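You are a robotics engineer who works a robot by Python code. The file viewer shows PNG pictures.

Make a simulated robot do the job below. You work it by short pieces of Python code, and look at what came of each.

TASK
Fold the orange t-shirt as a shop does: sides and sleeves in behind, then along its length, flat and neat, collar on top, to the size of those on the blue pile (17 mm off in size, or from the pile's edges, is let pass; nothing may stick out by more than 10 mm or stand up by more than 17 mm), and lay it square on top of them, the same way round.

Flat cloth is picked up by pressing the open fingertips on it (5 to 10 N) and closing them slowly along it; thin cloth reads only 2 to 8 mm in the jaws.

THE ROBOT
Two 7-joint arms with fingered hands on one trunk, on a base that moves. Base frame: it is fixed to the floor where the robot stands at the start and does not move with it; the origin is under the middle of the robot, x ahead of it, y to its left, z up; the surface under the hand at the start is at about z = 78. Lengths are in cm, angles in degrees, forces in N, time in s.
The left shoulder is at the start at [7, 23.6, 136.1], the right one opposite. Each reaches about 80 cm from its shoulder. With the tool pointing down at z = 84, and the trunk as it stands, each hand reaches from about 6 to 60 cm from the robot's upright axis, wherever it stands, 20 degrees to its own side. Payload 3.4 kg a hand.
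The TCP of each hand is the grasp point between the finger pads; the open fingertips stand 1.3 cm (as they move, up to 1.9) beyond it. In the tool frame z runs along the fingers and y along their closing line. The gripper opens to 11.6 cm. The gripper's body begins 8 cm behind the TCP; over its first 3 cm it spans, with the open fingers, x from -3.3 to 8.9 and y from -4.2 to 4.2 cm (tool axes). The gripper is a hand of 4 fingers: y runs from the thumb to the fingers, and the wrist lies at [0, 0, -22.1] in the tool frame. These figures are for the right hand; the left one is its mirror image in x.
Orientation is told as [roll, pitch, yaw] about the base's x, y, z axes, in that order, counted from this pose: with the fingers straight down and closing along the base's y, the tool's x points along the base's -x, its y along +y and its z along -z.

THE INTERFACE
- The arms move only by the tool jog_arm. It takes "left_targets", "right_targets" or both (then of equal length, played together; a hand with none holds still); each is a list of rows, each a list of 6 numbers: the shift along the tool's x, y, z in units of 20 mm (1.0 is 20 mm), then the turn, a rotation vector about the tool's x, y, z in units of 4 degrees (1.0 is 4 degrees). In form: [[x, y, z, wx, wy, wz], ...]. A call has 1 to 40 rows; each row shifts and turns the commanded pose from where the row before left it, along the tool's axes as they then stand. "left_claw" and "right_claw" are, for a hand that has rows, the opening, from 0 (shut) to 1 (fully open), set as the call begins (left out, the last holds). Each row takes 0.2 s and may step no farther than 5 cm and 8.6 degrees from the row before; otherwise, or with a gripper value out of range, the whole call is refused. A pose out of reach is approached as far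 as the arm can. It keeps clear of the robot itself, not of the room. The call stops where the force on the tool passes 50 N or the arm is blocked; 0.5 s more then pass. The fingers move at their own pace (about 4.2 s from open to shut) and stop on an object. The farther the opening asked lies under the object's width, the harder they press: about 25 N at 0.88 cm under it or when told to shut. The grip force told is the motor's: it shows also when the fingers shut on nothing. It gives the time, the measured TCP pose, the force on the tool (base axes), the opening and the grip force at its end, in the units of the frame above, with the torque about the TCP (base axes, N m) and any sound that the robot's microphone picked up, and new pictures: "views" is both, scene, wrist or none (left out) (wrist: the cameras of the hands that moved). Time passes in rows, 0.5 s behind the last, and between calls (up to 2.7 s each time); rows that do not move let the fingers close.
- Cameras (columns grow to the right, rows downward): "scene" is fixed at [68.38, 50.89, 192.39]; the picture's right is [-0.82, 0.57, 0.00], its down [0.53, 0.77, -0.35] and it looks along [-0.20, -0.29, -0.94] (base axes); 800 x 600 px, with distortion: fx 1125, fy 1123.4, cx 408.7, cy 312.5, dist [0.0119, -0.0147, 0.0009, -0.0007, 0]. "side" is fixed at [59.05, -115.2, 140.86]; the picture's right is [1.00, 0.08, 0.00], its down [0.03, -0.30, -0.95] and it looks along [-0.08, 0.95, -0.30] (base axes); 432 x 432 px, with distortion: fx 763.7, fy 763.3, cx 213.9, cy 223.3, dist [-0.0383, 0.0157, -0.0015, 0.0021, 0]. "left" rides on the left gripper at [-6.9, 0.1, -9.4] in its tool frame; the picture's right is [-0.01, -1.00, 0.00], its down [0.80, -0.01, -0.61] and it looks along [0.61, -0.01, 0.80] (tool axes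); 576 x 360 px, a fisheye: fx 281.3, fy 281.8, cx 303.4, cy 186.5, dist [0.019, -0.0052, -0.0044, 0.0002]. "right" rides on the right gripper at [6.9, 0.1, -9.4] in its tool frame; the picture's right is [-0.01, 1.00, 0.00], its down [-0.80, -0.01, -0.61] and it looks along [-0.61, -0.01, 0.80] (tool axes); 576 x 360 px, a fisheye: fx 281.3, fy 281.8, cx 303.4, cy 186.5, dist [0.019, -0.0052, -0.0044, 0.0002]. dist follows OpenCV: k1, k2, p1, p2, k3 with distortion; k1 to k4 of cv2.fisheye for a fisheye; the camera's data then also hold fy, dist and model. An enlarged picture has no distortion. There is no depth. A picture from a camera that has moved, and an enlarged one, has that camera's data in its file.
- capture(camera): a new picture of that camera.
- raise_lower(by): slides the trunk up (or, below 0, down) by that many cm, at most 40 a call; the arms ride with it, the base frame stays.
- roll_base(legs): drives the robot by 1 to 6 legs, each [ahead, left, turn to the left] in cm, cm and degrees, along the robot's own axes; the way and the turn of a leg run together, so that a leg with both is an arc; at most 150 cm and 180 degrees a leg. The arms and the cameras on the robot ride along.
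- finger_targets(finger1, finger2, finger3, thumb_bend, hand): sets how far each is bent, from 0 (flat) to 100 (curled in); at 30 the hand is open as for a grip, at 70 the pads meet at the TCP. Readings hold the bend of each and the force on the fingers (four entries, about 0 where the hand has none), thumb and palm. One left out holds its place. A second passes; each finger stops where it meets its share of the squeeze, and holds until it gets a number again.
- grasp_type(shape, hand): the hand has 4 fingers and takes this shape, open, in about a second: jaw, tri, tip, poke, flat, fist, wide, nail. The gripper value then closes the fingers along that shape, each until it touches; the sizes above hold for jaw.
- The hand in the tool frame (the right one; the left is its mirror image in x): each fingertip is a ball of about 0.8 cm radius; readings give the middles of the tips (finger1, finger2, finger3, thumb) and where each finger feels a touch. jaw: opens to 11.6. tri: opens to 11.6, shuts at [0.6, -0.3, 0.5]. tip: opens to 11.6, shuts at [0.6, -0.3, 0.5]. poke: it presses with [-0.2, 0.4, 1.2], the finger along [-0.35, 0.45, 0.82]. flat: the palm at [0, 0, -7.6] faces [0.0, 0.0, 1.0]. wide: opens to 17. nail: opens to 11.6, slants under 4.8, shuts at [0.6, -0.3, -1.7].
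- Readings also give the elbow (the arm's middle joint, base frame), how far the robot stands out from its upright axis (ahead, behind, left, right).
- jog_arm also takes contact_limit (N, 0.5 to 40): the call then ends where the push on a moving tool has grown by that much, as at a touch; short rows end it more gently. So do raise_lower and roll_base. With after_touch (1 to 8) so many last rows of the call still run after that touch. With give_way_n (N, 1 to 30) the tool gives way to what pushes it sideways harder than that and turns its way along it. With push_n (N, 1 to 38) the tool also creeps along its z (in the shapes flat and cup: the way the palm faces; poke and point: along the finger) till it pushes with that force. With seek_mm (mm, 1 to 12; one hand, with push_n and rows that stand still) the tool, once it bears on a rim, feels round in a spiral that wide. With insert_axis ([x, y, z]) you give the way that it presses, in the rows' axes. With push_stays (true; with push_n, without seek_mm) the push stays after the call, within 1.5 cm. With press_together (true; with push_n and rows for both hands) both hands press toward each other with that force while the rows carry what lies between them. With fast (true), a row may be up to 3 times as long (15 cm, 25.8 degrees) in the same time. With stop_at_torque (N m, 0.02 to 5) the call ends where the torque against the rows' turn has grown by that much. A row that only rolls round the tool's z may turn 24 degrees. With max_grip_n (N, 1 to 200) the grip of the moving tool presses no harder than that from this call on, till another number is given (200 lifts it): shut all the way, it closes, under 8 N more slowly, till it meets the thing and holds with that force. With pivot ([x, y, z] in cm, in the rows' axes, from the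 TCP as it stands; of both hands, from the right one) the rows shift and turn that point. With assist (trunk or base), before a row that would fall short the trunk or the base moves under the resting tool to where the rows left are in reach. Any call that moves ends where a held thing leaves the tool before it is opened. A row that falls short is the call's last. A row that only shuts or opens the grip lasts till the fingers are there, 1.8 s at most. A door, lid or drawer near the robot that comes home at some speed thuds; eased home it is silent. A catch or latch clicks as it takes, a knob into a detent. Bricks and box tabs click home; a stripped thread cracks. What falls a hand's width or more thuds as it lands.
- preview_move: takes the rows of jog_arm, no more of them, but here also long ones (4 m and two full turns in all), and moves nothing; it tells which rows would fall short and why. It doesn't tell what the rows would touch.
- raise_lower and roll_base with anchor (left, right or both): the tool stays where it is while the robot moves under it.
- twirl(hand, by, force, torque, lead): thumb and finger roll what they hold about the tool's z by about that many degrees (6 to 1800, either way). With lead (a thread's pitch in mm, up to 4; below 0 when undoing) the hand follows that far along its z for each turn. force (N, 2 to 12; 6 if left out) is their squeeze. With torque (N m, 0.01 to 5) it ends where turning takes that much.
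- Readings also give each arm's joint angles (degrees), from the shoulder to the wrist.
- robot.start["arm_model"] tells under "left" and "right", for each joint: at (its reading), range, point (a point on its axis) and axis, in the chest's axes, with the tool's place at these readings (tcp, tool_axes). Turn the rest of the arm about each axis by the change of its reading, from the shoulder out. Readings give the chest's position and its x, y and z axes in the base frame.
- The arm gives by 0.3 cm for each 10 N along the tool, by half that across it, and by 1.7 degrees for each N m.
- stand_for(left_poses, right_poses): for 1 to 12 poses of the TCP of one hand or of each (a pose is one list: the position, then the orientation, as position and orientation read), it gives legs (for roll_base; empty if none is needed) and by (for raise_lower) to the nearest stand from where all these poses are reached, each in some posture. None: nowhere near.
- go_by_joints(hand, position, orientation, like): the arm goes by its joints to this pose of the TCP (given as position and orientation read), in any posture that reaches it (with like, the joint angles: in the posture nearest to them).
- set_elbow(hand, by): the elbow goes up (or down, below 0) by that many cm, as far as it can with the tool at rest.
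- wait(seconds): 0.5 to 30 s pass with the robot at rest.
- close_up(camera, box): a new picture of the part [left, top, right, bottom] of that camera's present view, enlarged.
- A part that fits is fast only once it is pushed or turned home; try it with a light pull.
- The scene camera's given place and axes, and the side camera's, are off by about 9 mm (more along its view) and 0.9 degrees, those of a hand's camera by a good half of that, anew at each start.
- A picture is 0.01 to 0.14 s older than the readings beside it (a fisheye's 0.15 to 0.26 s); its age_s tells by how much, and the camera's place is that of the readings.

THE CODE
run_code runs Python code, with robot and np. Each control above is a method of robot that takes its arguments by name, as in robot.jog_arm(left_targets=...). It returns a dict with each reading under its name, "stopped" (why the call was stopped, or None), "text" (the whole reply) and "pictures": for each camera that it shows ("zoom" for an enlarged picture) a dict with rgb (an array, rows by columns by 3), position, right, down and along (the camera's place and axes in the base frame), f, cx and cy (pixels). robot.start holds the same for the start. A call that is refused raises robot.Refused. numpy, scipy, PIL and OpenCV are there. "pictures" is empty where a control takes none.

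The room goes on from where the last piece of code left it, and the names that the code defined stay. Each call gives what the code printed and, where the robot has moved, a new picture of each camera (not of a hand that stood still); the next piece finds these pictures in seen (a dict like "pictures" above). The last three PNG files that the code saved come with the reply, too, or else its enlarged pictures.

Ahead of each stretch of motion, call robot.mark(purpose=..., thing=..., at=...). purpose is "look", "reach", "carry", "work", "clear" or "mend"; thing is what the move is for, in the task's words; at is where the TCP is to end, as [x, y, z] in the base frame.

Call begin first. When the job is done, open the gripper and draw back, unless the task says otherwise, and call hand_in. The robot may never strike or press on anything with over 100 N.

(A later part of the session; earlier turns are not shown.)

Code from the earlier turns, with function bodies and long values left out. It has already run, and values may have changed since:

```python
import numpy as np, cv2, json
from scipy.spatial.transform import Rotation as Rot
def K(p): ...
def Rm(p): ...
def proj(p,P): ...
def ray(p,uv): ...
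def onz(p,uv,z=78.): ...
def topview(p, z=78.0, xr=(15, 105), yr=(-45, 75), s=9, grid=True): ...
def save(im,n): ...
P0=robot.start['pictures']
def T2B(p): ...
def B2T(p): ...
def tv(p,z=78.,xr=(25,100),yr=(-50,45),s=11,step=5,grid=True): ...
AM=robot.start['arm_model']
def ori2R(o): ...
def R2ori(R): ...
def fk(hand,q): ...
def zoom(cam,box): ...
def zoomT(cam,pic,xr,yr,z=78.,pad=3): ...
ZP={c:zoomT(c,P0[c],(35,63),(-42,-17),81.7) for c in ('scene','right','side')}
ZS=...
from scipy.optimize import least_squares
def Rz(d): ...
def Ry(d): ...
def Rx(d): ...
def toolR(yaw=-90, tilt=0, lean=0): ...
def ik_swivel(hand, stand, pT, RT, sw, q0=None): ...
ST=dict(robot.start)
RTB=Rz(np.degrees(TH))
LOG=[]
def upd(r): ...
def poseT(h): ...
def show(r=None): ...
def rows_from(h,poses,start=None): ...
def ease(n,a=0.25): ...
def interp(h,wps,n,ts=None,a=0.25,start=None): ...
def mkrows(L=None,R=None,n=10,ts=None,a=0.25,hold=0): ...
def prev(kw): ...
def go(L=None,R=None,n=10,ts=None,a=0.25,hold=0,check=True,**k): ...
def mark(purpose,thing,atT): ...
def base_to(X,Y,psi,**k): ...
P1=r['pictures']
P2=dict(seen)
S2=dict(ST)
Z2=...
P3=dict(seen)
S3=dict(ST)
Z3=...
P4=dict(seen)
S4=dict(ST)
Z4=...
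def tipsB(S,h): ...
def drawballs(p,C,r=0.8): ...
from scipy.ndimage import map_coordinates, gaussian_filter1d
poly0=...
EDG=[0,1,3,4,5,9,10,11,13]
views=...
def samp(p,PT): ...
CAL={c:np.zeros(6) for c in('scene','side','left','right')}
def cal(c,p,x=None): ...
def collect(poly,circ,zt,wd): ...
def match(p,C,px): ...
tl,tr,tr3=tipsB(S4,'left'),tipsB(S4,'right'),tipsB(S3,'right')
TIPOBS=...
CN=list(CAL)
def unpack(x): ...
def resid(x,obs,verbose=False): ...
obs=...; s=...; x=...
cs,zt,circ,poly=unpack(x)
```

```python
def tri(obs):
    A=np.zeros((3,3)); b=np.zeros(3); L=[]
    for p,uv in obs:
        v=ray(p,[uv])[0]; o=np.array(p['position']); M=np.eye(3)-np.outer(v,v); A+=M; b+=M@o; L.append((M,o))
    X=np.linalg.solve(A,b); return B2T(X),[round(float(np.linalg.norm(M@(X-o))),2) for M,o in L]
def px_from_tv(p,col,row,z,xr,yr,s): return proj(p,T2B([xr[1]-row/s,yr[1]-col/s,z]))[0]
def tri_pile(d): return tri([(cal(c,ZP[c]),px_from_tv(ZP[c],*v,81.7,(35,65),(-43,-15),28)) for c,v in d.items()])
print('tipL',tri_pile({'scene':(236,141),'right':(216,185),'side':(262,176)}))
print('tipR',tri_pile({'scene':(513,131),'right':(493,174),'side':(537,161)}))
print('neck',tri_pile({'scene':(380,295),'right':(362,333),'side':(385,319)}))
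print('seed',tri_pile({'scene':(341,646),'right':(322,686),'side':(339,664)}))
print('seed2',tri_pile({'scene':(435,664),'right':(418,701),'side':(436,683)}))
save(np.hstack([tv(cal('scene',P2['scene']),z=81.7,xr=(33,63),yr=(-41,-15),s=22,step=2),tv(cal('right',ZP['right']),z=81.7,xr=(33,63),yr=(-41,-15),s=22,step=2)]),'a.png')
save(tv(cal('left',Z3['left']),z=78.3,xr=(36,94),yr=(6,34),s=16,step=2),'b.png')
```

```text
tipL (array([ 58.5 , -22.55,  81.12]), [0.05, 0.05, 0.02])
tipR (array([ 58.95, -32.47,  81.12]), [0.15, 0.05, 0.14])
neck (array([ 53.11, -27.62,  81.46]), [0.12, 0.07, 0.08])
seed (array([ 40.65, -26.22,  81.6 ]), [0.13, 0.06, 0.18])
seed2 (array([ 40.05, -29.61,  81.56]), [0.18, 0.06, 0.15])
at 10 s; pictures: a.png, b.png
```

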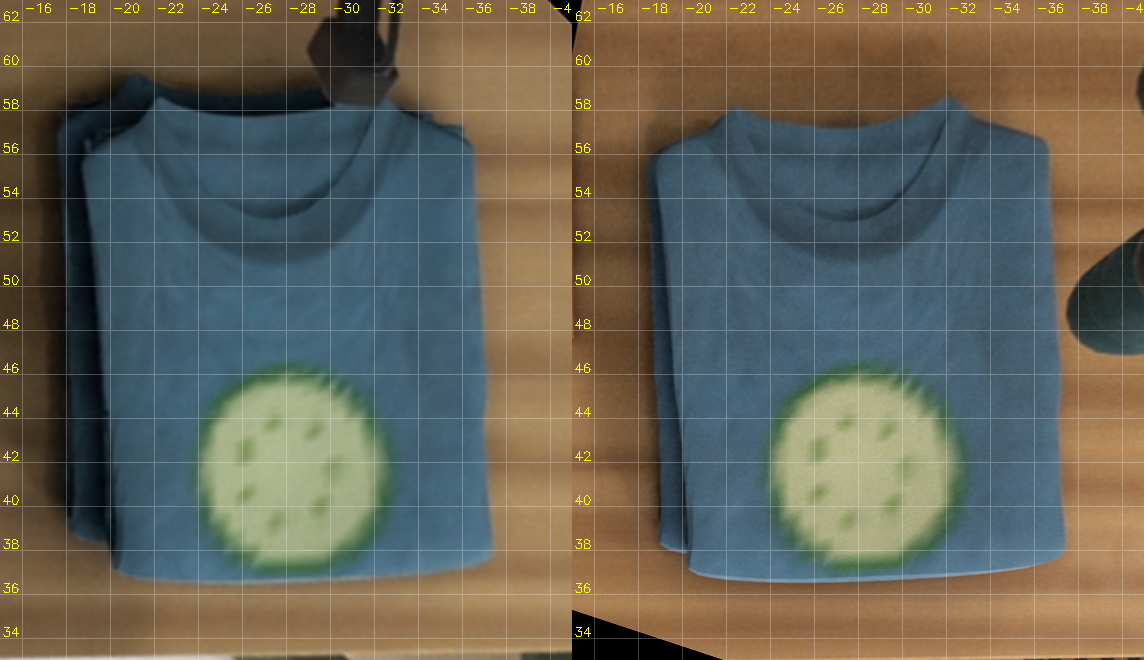

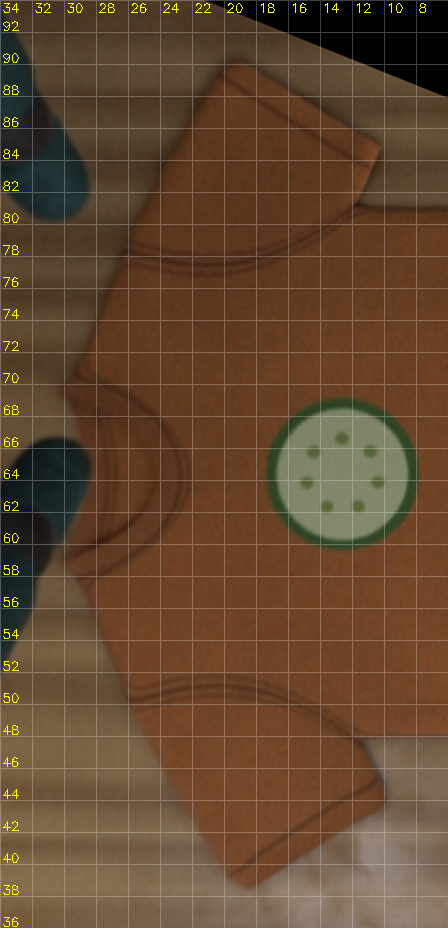

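```python
mark('reach','orange t-shirt, far fold line at shoulder and hem',[73.55,24.3,79.6])
r=go(L=[([73.55,24.3,81.5],toolR(-90)),([73.55,24.3,80.3],toolR(-90))],R=[([74.1,-11.6,81.5],toolR(-90)),([74.1,-11.6,80.3],toolR(-90))],n=5,ts=[3,4])
Z6=[[0.]*6]
r=upd(robot.jog_arm(left_targets=Z6*6,right_targets=Z6*6,push_n=7,views='both')); show(r); print(r['text'])
```

```text
preview: every row is in reach
t 11.8 base T [ 22.08 -12.48] psi -0.1 chest z 120.14
left T [73.56 24.33 80.25] ori [  0.3  -0.1 -90.2] F [-0.31 -0.32 -0.4 ] w 4.44 gf 0.0 elbow [ 42.9   28.19 103.5 ] q [ 33.  41. -30.  76.  49. -91.  11.]
right T [ 74.14 -11.59  80.27] ori [  0.   -0.3 -90. ] F [ 0.51 -0.06  0.  ] w 4.44 gf 0.1 elbow [ 50.88 -31.67 104.  ] q [ 50.  -4. -54.  55.  36. -92.  44.]
t 13.7 base T [ 22.08 -12.48] psi -0.1 chest z 120.15
left T [73.53 24.3  79.42] ori [  0.1  -0.2 -90.2] F [-0.03  0.22  8.3 ] w 4.49 gf 0.0 elbow [ 43.13  27.91 103.3 ] q [ 33.  40. -30.  73.  48. -90.  10.]
right T [ 74.1  -11.59  79.51] ori [  0.2  -0.2 -90. ] F [0.57 0.13 9.6 ] w 4.49 gf 0.0 elbow [ 50.78 -31.32 104.  ] q [ 50.  -5. -54.  53.  35. -90.  44.]
time_s: 13.7
left_position: [62.66, 45.5, 79.42]
left_orientation: [0.1, -0.2, -72.5]
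left_force: [-0.1, 0.2, 8.3]
left_mean force: [-0.28, 0.13, 3.7]
left_torque: [-0.01, 0.06, -0.01]
left_gripper_width: 4.49
left_gripper_force: 0.0
left_shape: jaw
left_bend: [54.0, 54.0, 55.0, 55.0]
left_finger forces: [0.0, 0.0, 0.1, 0.0, 0.0, 0.1]
left_fingertips: [[-1.91, 3.04, 0.51], [1.93, 3.11, 0.47], [1.85, -3.02, 0.41], [-1.92, -2.97, 0.45]]
left_joint angles: [33.3, 40.5, -30.5, 73.4, 48.4, -90.3, 10.5]
left_elbow: [32.6, 39.7, 103.3]
right_position: [74.11, 11.49, 79.51]
right_orientation: [0.2, -0.2, -72.3]
right_force: [0.5, 0.3, 9.6]
right_mean force: [0.17, 0.28, 4.36]
right_torque: [-0.05, -0.03, 0.0]
right_gripper_width: 4.49
right_gripper_force: 0.0
right_shape: jaw
right_bend: [54.0, 54.0, 55.0, 54.0]
right_finger forces: [0.1, 0.0, 0.0, 0.1, 0.0, 0.0]
right_fingertips: [[1.93, 3.14, 0.5], [-1.89, 3.1, 0.54], [-1.87, -2.99, 0.52], [1.92, -2.99, 0.48]]
right_joint angles: [49.8, -5.0, -53.9, 52.6, 35.4, -90.1, 43.7]
right_elbow: [57.9, -14.4, 104.0]
left joints allow a turn about the tool's z of: [190.0, -210.0]
right joints allow a turn about the tool's z of: [140.0, -220.0]
trunk travel left (down, up): [-70.8, 23.2]
robot x, y, heading: [24.83, -5.18, 17.6]
stands out: [58.0, 26.0, 48.0, 30.0]
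chest position: [24.9, -4.94, 120.15]
chest axes: [[0.9531, 0.3028, -0.001], [-0.3028, 0.9531, -0.0007], [0.0007, 0.0009, 1.0]]
stops so far: 1
at 14 s; pictures: scene, right, left, side
```

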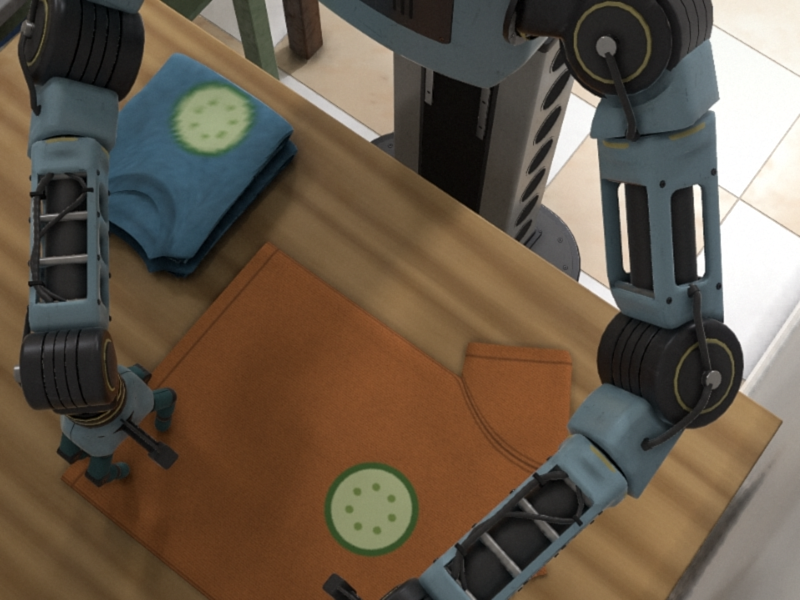

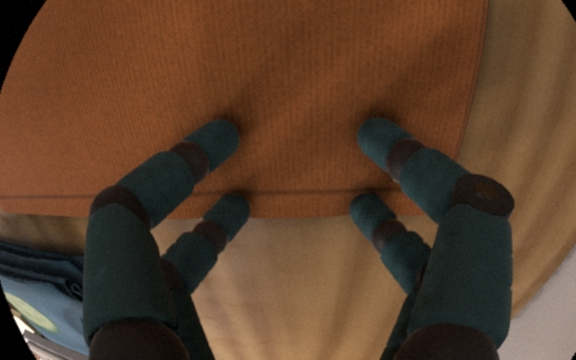

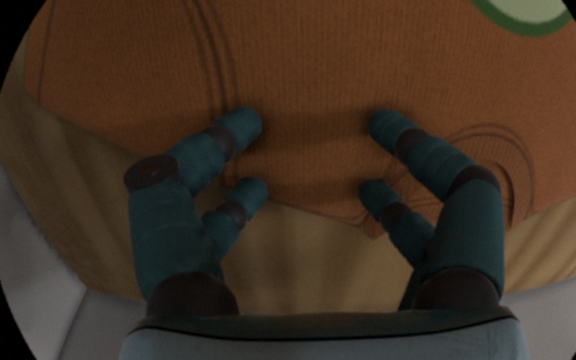

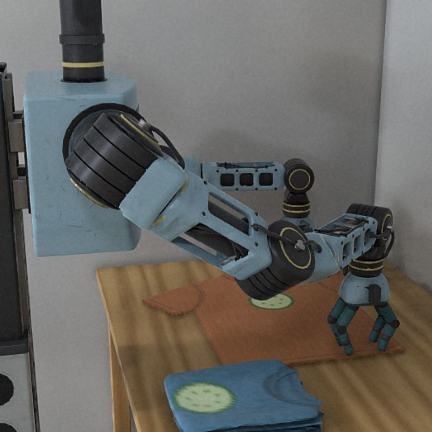

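```python
r=upd(robot.jog_arm(left_targets=Z6*9,right_targets=Z6*9,left_claw=0,right_claw=0,push_n=7,views='both')); show(r)
print(ST['left_fingertips'],ST['right_fingertips'],ST['left_finger forces'],ST['right_finger forces'])
za=zoom('side',[320,300,420,370]); zb=zoom('right',[190,70,430,270]); zc=zoom('left',[190,60,440,260])
```

```text
t 18.1 base T [ 22.08 -12.48] psi -0.1 chest z 120.14
left T [73.64 24.25 79.52] ori [  0.5  -0.1 -90.2] F [-0.21 -0.98  8.1 ] w 0.17 gf 25.2 elbow [ 43.03  27.94 103.3 ] q [ 33.  41. -30.  74.  48. -90.  11.]
right T [ 74.11 -11.6   79.63] ori [  0.2  -0.3 -89.9] F [0.11 1.33 5.8 ] w 0.0 gf 24.9 elbow [ 50.78 -31.32 104.  ] q [ 50.  -5. -54.  53.  35. -90.  44.]
[[-1.87, 0.44, 0.49], [1.86, 0.67, 0.65], [1.94, -0.96, 0.53], [-1.9, -1.23, 0.44]] [[1.95, 1.1, 0.5], [-1.92, 0.88, 0.58], [-1.83, -0.77, 0.54], [1.74, -0.72, 0.49]] [0.0, 0.0, 0.0, 0.1, 0.0, 0.1] [0.0, 0.0, 0.0, 0.0, 0.0, 0.1]
at 18 s; pictures: scene, right, left, side, 044_zoom.png, 045_zoom.png, 046_zoom.png
```

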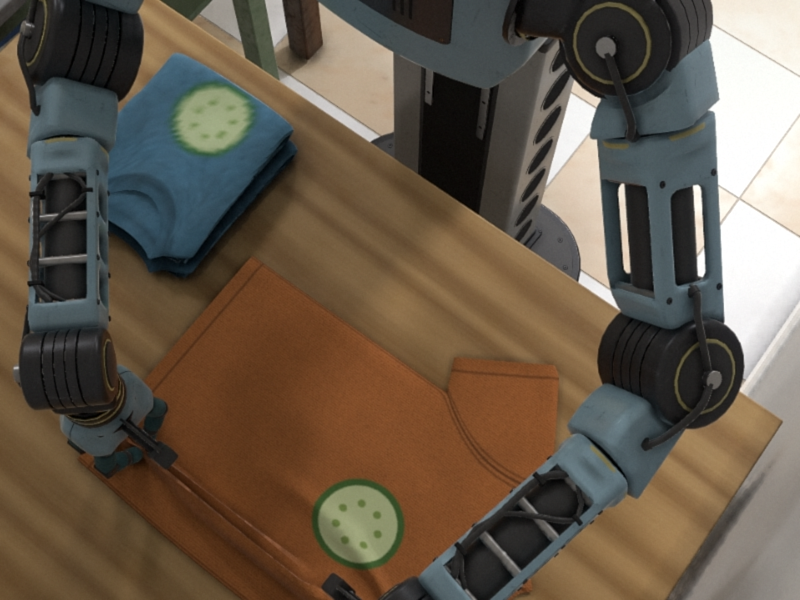

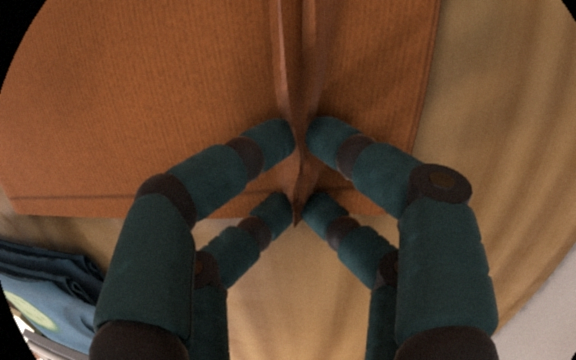

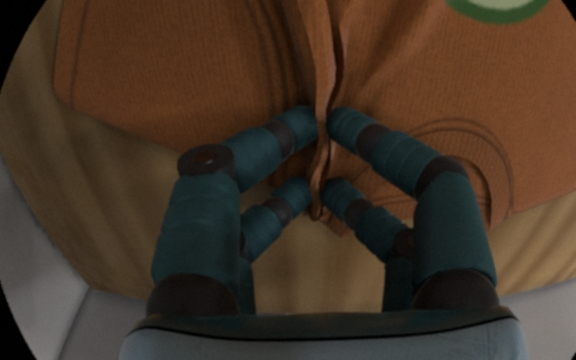

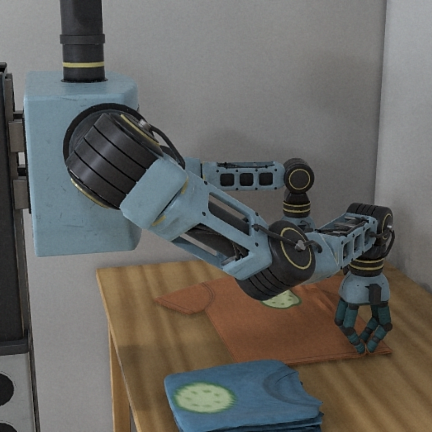

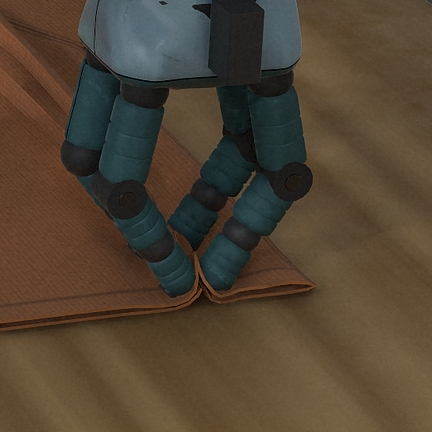

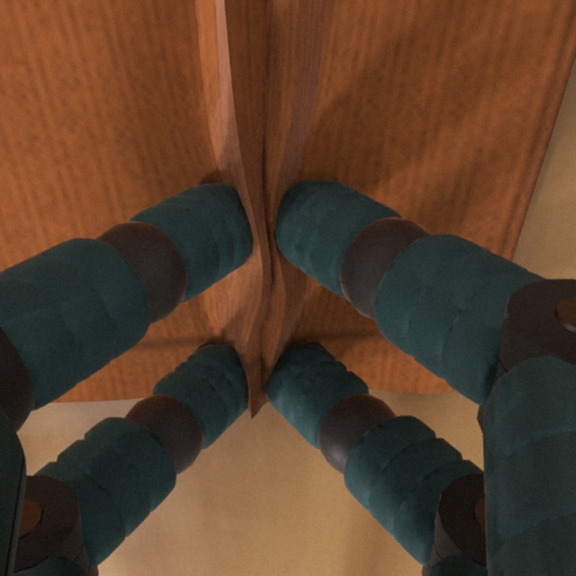

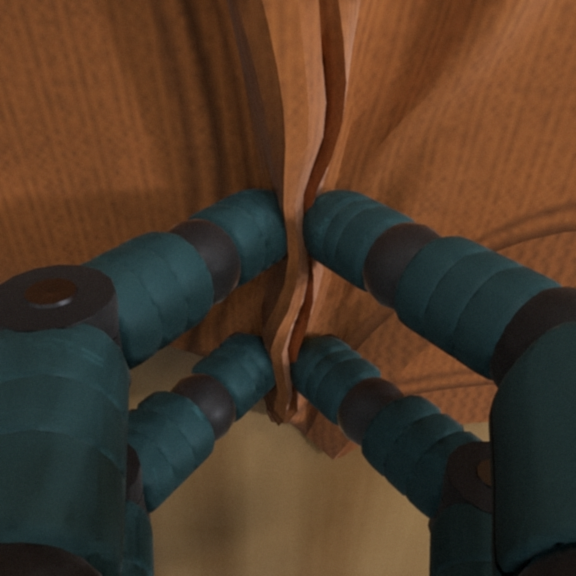

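```python
def chestT(S):
    A=np.array(S['chest axes']).T; U,_,Vt=np.linalg.svd(A); return B2T(S['chest position']),RTB.T@(U@Vt)
def poseS(S,h): return B2T(S[h+'_position']), RTB.T@ori2R(S[h+'_orientation'])
def simik(h,S,poses,W=np.ones(7),q=None,dz=0,chest=None,lam=0.02,qref=None,kn=0):
    c,Rc=chest if chest is not None else chestT(S); c=c+[0,0,dz]; q=np.array(S[h+'_joint angles'] if q is None else q,float); out=[]
    lo,hi=np.array(AM[h]['range']).T
    for pT,RT in poses:
        p=Rc.T@(pT-c); R=Rc.T@RT
        for it in range(12):
            t,Rq,pts,ax=fk(h,q); J=np.vstack([np.cross(ax,t-pts).T/30,ax.T])
            e=np.r_[(p-t)/30,Rot.from_matrix(R@Rq.T).as_rotvec()]; e*=min(1,0.05/(np.linalg.norm(e)+1e-9))
            Wi=np.diag(1/W); Jp=Wi@J.T@np.linalg.inv(J@Wi@J.T+lam**2*np.eye(6)); dq=np.degrees(Jp@e)
            if qref is not None and it==0: dq+=kn*(np.eye(7)-Jp@J)@(qref-q)
            q=np.clip(q+dq,lo,hi)
        t,Rq,pts,ax=fk(h,q); out.append((q.copy(),Rc@pts[3]+c,np.linalg.norm(t-p)))
    return out
for h in('left','right'):
    o=simik(h,S2,interp(h,[poseS(S3,h)],14,start=poseS(S2,h)))
    print(h,np.round(o[-1][0]),o[-1][1],'real',np.round(S3[h+'_joint angles']),B2T(S3[h+'_elbow']))
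    o=simik(h,S4,interp(h,[poseS(ST,h)],6,start=poseS(S4,h)))
    print(h,np.round(o[-1][0]),o[-1][1],'real',np.round(ST[h+'_joint angles']),B2T(ST[h+'_elbow']))
o=simik('left',robot.start,interp('left',[poseS(LOG[0],'left')],5,start=poseS(robot.start,'left')))
print(np.round(o[-1][0]),o[-1][1],'real',LOG[0]['left_joint angles'],B2T(LOG[0]['left_elbow']))
for h,y in(('left',24.3),('right',-11.6)):
    o=simik(h,ST,interp(h,[([82,y,101],toolR(-90,35))],12))
    print(h,np.round(o[-1][0]),o[-1][1])
    o=simik(h,ST,interp(h,[([49,y,80.3],toolR(-90,40))],20,start=(np.array([82,y,115.]),toolR(-90,35))),q=o[-1][0],dz=14)
    for k in o[::3]+o[-1:]: print('  ',np.round(k[0]),k[1],round(k[2],2))
```

```text
left [ 37.  37. -27.  75.  45. -99.  12.] [ 44.54  26.73 119.63] real [ 37.  40. -30.  78.  49. -98.  14.] [ 44.33  27.73 120.1 ]
left [ 34.  40. -31.  73.  48. -90.  11.] [ 43.21  27.86 103.37] real [ 33.  41. -30.  74.  48. -90.  11.] [ 43.03  27.94 103.3 ]
right [ 53.  -3. -52.  57.  38. -96.  44.] [ 51.56 -32.05 121.2 ] real [ 51.  -3. -51.  60.  37. -98.  44.] [ 51.46 -32.48 120.5 ]
right [ 50.  -5. -54.  52.  36. -90.  44.] [ 50.93 -31.22 104.16] real [ 50.  -5. -54.  53.  35. -90.  44.] [ 50.78 -31.32 104.  ]
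[   6.   36.    9.  104.   37. -113.   84.] [ 23.57  34.41 114.55] real [4.3, 40.0, 6.8, 105.0, 41.7, -110.3, 87.9] [ 23.45  35.97 115.6 ]
left [ 37.  49. -18.  97.  47. -83.  17.] [ 42.23  31.28 106.94]
   [ 36.  50. -18.  98.  47. -83.  18.] [ 41.97  31.39 120.85] 0.0
   [ 23.  54. -13. 106.  48. -77.  21.] [ 37.9   32.97 120.02] 0.0
   [ -6.  60.  -1. 118.  44. -64.  28.] [ 30.38  34.76 120.14] 0.0
   [-31.  55.   8. 123.  33. -51.  29.] [ 23.34  33.72 119.48] 0.0
   [-46.  45.   9. 121.  21. -37.  27.] [ 17.37  30.84 118.85] 0.0
   [-52.  36.   5. 113.  12. -22.  25.] [ 13.48  27.44 118.31] 0.0
   [-53.  32.   4. 106.   9. -14.  23.] [ 12.29  25.67 117.8 ] 0.0
   [-53.  31.   3. 105.   9. -13.  23.] [ 12.23  25.55 117.75] 0.0
right [ 60.   3. -54.  82.  22. -95.  53.] [ 53.6  -35.27 108.09]
   [ 60.   3. -55.  83.  22. -95.  53.] [ 53.5  -35.37 121.89] 0.0
   [ 54.   7. -58.  92.  19. -96.  58.] [ 51.94 -36.87 119.15] 0.0
   [ 43.  12. -65. 103.  11. -95.  66.] [ 48.4  -39.23 115.02] 0.0
   [ 33.  16. -74. 108.   0. -92.  75.] [ 44.48 -40.95 112.02] 0.0
   [ 25.  18. -84. 106. -11. -87.  84.] [ 40.61 -41.68 109.9 ] 0.0
   [ 18.  17. -92.  98. -22. -83.  95.] [ 37.04 -41.15 108.37] 0.0
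   [ 14.  15. -95.  91. -28. -80. 101.] [ 35.23 -40.3  107.72] 0.0
   [ 14.  15. -95.  91. -28. -80. 101.] [ 35.11 -40.23 107.68] 0.0
at 18 s; pictures: none, as the robot has not moved
```

```python
stand=(22.08,-12.48,-0.1,120.14)
for sw in (15,25,35):
  q0,e,el=ik_swivel('left',stand,*poseT('left'),sw,q0=ST['left_joint angles']); print('sw',sw,np.round(q0),el)
  for dz in (14,20):
    y=24.0
    o=simik('left',ST,interp('left',[([82,y,115-dz],toolR(-90,35))],12),q=q0)
    o2=simik('left',ST,interp('left',[([49,y,80.3],toolR(-90,38))],20,start=(np.array([82,y,115.]),toolR(-90,35))),q=o[-1][0],dz=dz)
    print('  dz',dz,'top',np.round(o[-1][0]),'max elbow Y',max(k[1][1] for k in o+o2).round(1),'end',np.round(o2[-1][0]),o2[-1][1])
```

```text
sw 15 [  28.   21.   -2.   72.   20. -100.   -5.] [43.27 20.79 99.  ]
  dz 14 top [ 33.  22.   5.  98.  23. -97.  -2.] max elbow Y 21.9 end [-48.   8.  18. 107.  42. -28. -33.] [ 10.9   15.72 113.93]
  dz 20 top [ 26.  21.   6.  96.  22. -89.  -3.] max elbow Y 21.5 end [-42.  16.   8.  90.  46. -15. -30.] [ 13.75  19.17 118.7 ]
sw 25 [ 28.  27. -10.  72.  29. -97.   0.] [ 43.02  23.08 100.04]
  dz 14 top [ 33.  31.  -1.  98.  31. -94.   5.] max elbow Y 25.5 end [-50.  16.  12. 107.  36. -23. -17.] [ 10.82  19.55 115.27]
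  dz 20 top [ 25.  30.  -1.  96.  29. -85.   4.] max elbow Y 24.9 end [-42.  22.   3.  90.  35. -12. -13.] [ 14.13  21.57 119.48]
sw 35 [ 30.  33. -19.  72.  38. -94.   5.] [ 42.96  25.19 101.43]
  dz 14 top [ 33.  39.  -8.  98.  38. -90.  11.] max elbow Y 29.4 end [-51.  24.   8. 107.  26. -19.  -1.] [ 11.33  22.64 116.45]
  dz 20 top [ 26.  38.  -8.  96.  36. -81.  10.] max elbow Y 28.8 end [-42.  26.  -1.  90.  21. -10.   5.] [ 14.59  23.18 120.04]
at 18 s; pictures: none, as the robot has not moved
```

```python
mark('work','orange t-shirt: lift by the fold line so the far side falls in behind',[82,24.3,115])
r=upd(robot.raise_lower(by=15)); show(r)
r=upd(robot.set_elbow(hand='left',by=-3.3)); show(r)
za=zoom('side',[230,180,432,382])
```

```text
t 20.6 base T [ 22.08 -12.48] psi -0.1 chest z 135.13
left T [73.62 24.26 94.11] ori [  0.2  -0.2 -90.2] F [-0.46 -0.8  -1.3 ] w 0.17 gf 24.9 elbow [ 43.03  27.94 118.2 ] q [ 33.  41. -31.  74.  48. -90.  11.]
right T [ 74.11 -11.58  94.21] ori [  0.   -0.2 -90. ] F [ 0.05  1.14 -0.7 ] w 0.0 gf 25.0 elbow [ 50.75 -31.42 118.8 ] q [ 49.  -5. -54.  53.  35. -90.  44.]
t 21.7 base T [ 22.08 -12.48] psi -0.1 chest z 135.15
left T [73.64 24.34 94.13] ori [  0.1  -0.1 -90.2] F [-0.37 -0.51 -0.5 ] w 0.17 gf 25.0 elbow [ 42.76  24.77 115.5 ] q [ 28.  31. -15.  74.  34. -96.   4.]
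right T [ 74.12 -11.56  94.25] ori [  0.1  -0.2 -90. ] F [-0.01  0.95 -0.8 ] w 0.0 gf 25.0 elbow [ 50.72 -31.51 118.8 ] q [ 49.  -5. -54.  53.  35. -90.  44.]
at 22 s; pictures: scene, right, left, side, 050_zoom.png
```

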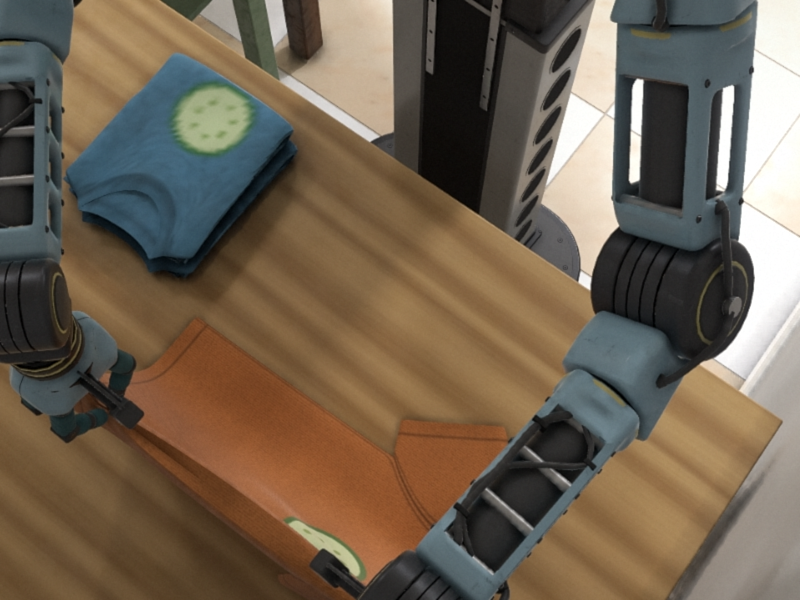

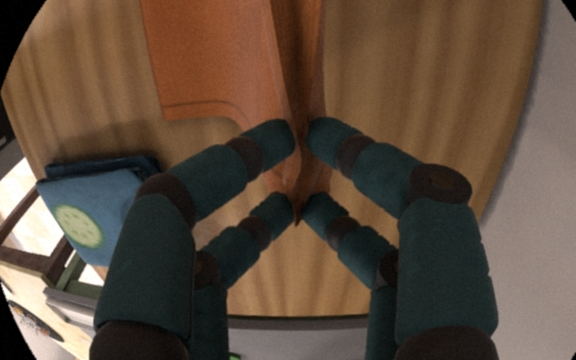

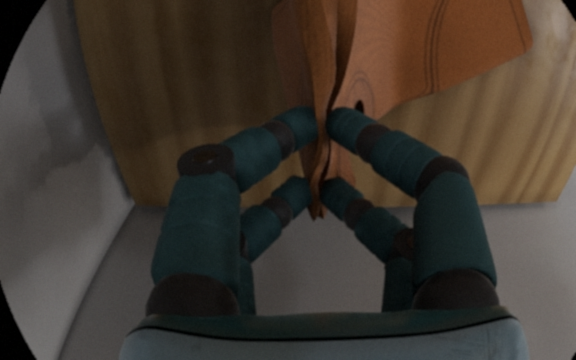

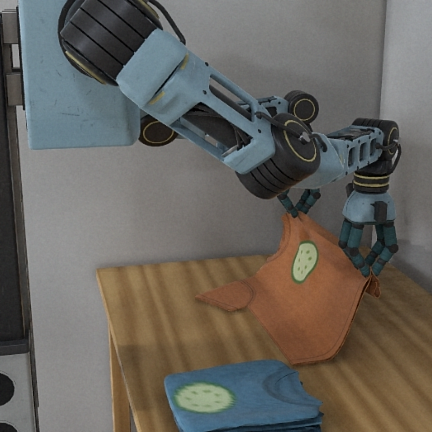

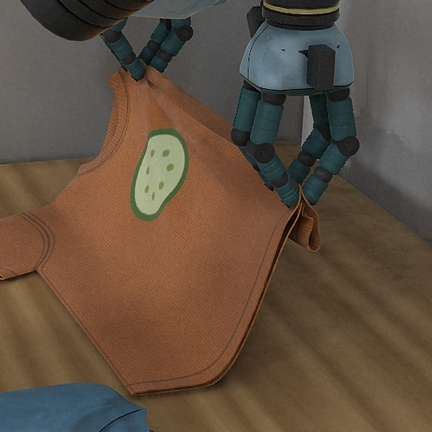

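```python
YL,YR=24.35,-11.6
wl=[([82,YL,115.5],toolR(-90,35))]; wr=[([82,YR,115.5],toolR(-90,35))]
o=simik('left',ST,interp('left',wl,14)); print('max left elbow Y',max(k[1][1] for k in o))
r=go(L=wl,R=wr,n=15,a=0.35,hold=2,views='both')
za=zoom('side',[250,130,432,340])
```

```text
max left elbow Y 27.019345946813903
preview: every row is in reach
t 25.4 base T [ 22.08 -12.48] psi -0.1 chest z 135.12
left T [ 81.96  24.28 115.53] ori [ 35.    0.2 -90.1] F [-0.68 -1.46 -1.1 ] w 0.23 gf 25.3 elbow [ 43.2   27.15 117.6 ] q [ 32.  36.  -4.  99.  35. -92.   8.]
right T [ 82.03 -11.68 115.6 ] ori [ 34.8   0.1 -89.9] F [ 0.18  0.89 -1.2 ] w 0.0 gf 24.2 elbow [ 53.49 -35.65 122.6 ] q [ 59.   4. -54.  84.  22. -96.  53.]
at 26 s; pictures: scene, right, left, side, 054_zoom.png
```

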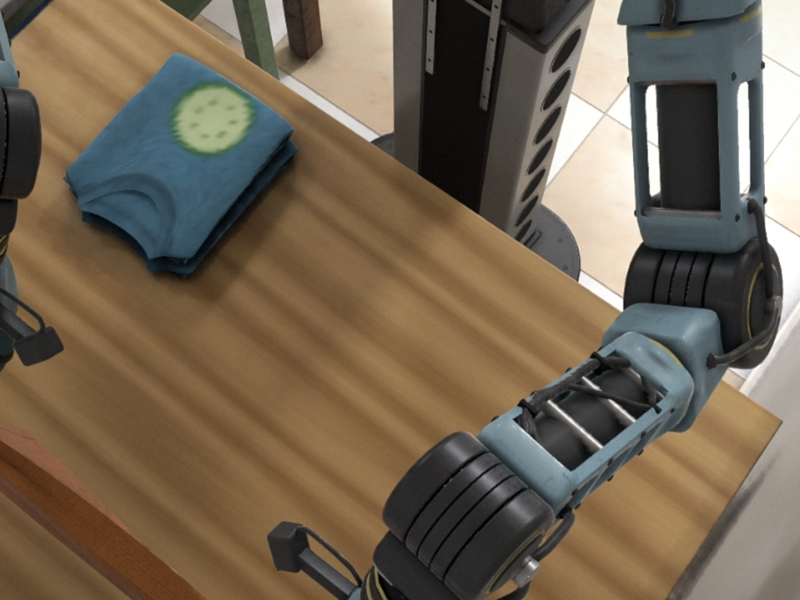

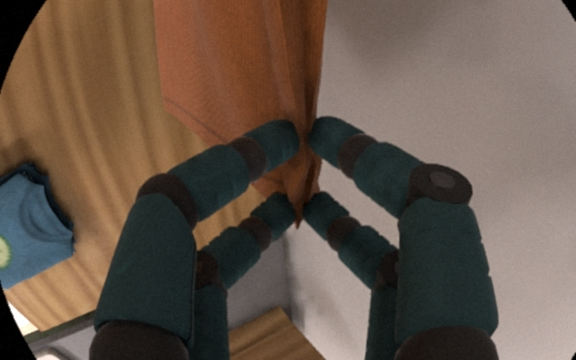

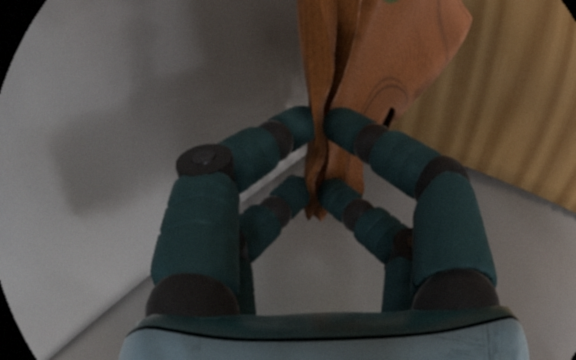

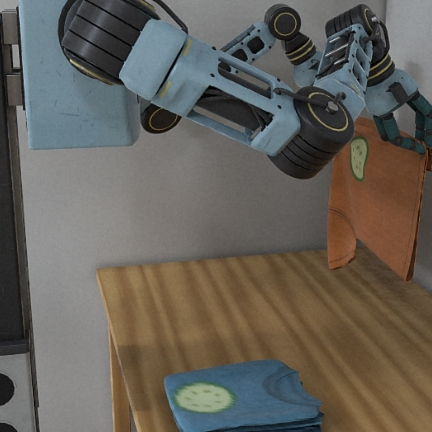

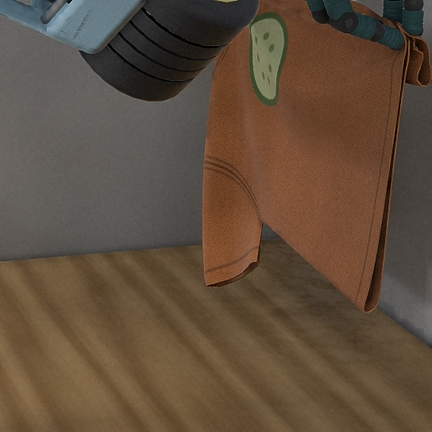

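```python
def onplane(p,uv,axis,val):
    o=B2T(p['position']); v=B2T(ray(p,uv)); return o+v*((val-o[axis])/v[:,axis])[:,None]
print('sleeve tip',onplane(cal('side',za),[[207,286]],1,18.5),'hem corner',onplane(cal('side',za),[[370,312]],1,-14.5))
mark('work','orange t-shirt: lay it front down with the first side folded in',[48,YL,80.3])
def both(x,z,t): return ([x,YL,z],toolR(-90,t)),([x,YR,z],toolR(-90,t))
W=[both(79.5,112,35),both(66,99,36),both(52,85,38)]
wl=[w[0] for w in W]; wr=[w[1] for w in W]
o=simik('left',ST,interp('left',wl,26)); print('max left elbow Y',max(k[1][1] for k in o))
r=go(L=wl,R=wr,n=28,a=0.15,hold=0,views='both')
za=zoom('side',[170,220,400,380])
```

```text
sleeve tip [[79.32 18.5  81.74]] hem corner [[ 80.87 -14.5   91.52]]
max left elbow Y 27.769439018713122
preview: every row is in reach
t 33.0 base T [ 22.08 -12.48] psi -0.1 chest z 135.13
left T [52.07 24.26 84.98] ori [ 38.    0.  -90.2] F [-0.49 -1.52 -0.7 ] w 0.23 gf 24.9 elbow [ 11.52  21.31 116.6 ] q [-50.  20.  13. 114.  30. -29.  -7.]
right T [ 52.17 -11.55  84.89] ori [ 38.2  -0.3 -89.9] F [ 0.33  1.68 -0.6 ] w 0.0 gf 24.7 elbow [ 36.8  -41.24 109.3 ] q [ 17.  17. -91.  99. -22. -83.  94.]
at 33 s; pictures: scene, right, left, side, 058_zoom.png
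```

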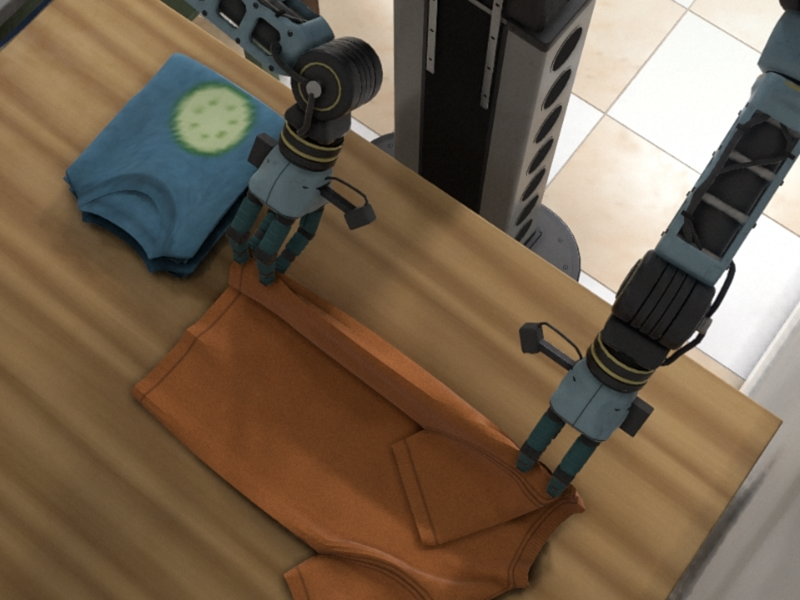

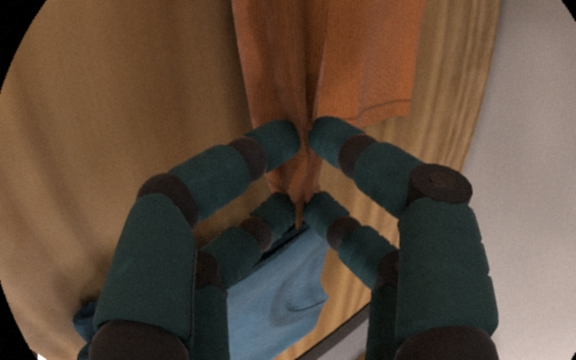

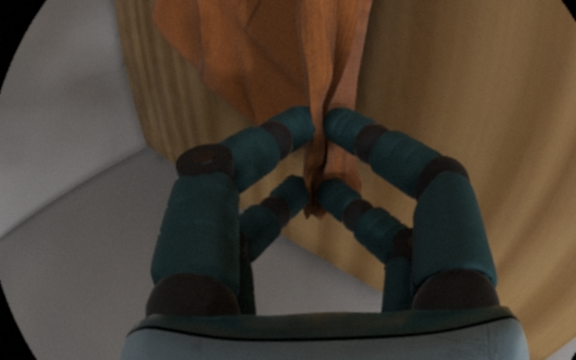

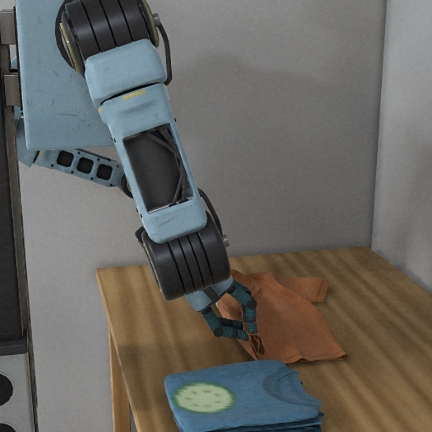

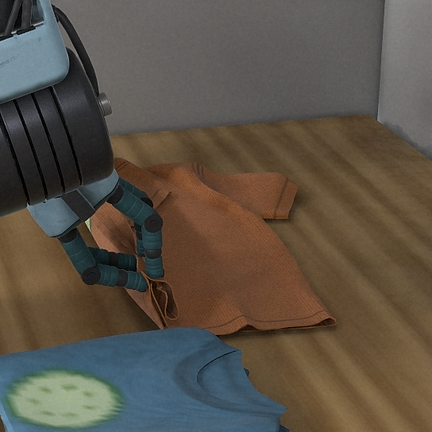

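```python
zs=zoom('scene',[110,230,610,600])
save(tv(cal('scene',zs),z=78.5,xr=(40,88),yr=(-22,36),s=17),'a.png')
save(zs['rgb'],'b.png')
zd=zoom('side',[225,260,355,375]); save(cv2.resize(zd['rgb'],None,fx=2,fy=2,interpolation=cv2.INTER_CUBIC),'c.png')
```

```text
at 33 s; pictures: a.png, b.png, c.png
```

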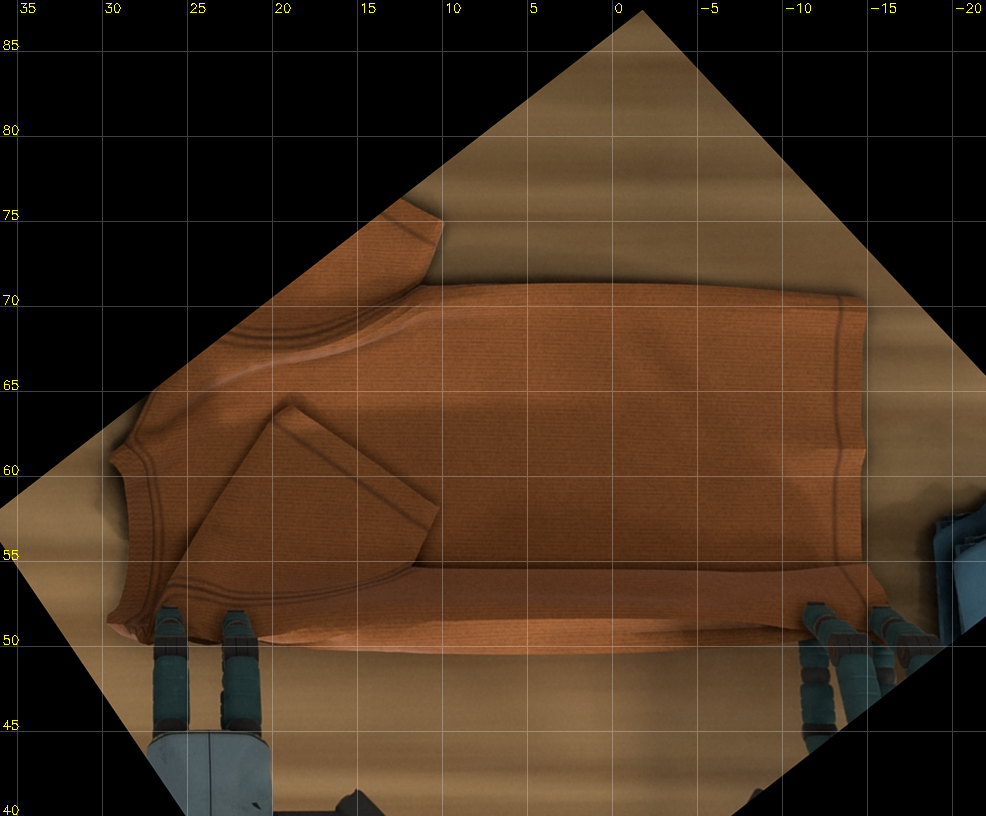

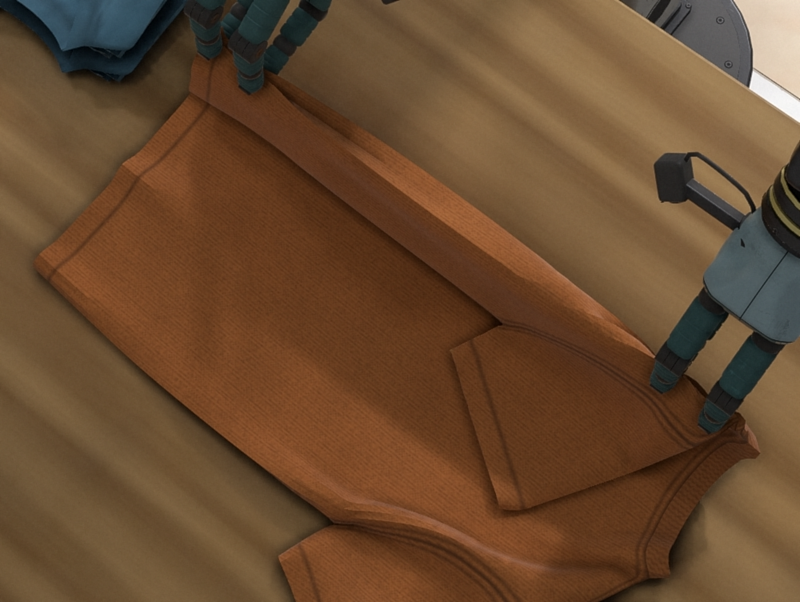

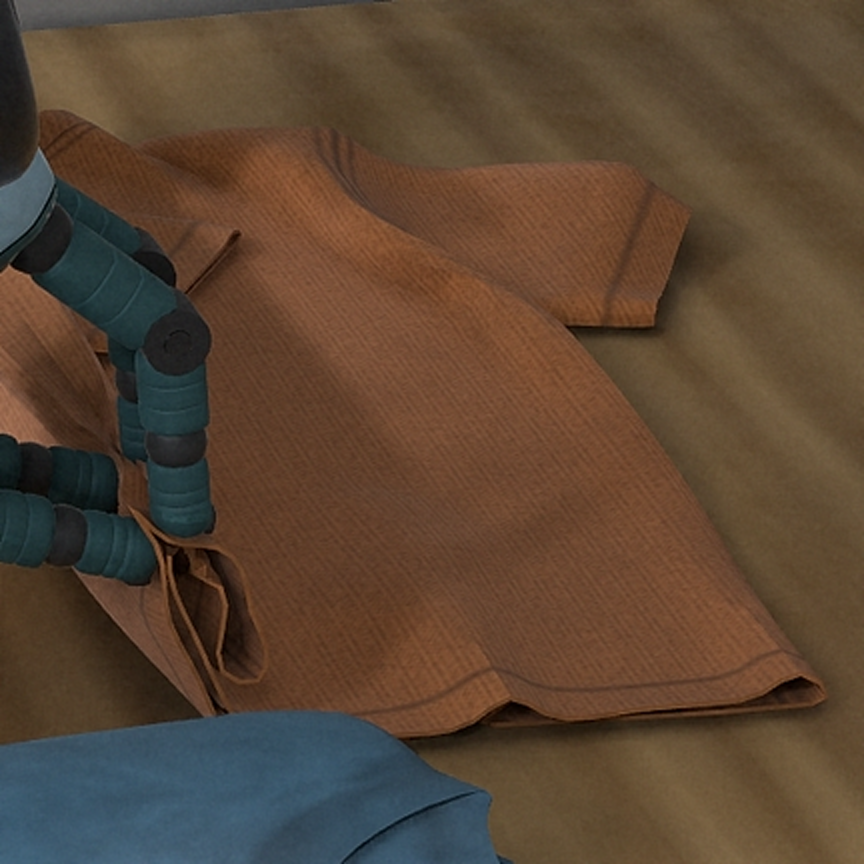

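```python
W=[both(47.5,83.2,38),both(44.5,80.8,38)]
wl=[w[0] for w in W]; wr=[w[1] for w in W]
for h,w in(('left',wl),('right',wr)):
    o=simik(h,ST,interp(h,w,10)); print(h,np.round(o[-1][0]),o[-1][1])
mark('work','orange t-shirt: lay it front down with the first side folded in',[44.5,YL,80.8])
r=go(L=wl,R=wr,n=10,a=0.3,views='both')
zs=zoom('scene',[110,200,640,600])
save(tv(cal('scene',zs),z=78.5,xr=(36,84),yr=(-22,36),s=17),'a.png')
zd=zoom('side',[200,260,345,380]); save(cv2.resize(zd['rgb'],None,fx=2,fy=2,interpolation=cv2.INTER_CUBIC),'c.png')
```

```text
left [-58.  22.  10. 106.  35. -13. -11.] [  9.02  21.87 119.36]
right [ 10.  15. -97.  92. -30. -82. 103.] [ 32.98 -40.28 108.31]
preview: every row is in reach
t 35.6 base T [ 22.08 -12.48] psi -0.1 chest z 135.08
left T [44.41 24.34 80.79] ori [ 38.   -0.1 -89.7] F [-0.46 -1.11 -1.1 ] w 0.23 gf 24.8 elbow [  9.02  21.68 119.5 ] q [-59.  21.  10. 107.  34. -13. -10.]
right T [ 44.5  -11.54  80.77] ori [ 38.2   0.1 -90.2] F [ 0.27  1.17 -0.5 ] w 0.0 gf 24.5 elbow [ 33.12 -40.28 108.2 ] q [  9.  15. -98.  92. -31. -82. 103.]
at 36 s; pictures: scene, right, left, side, a.png, c.png
```

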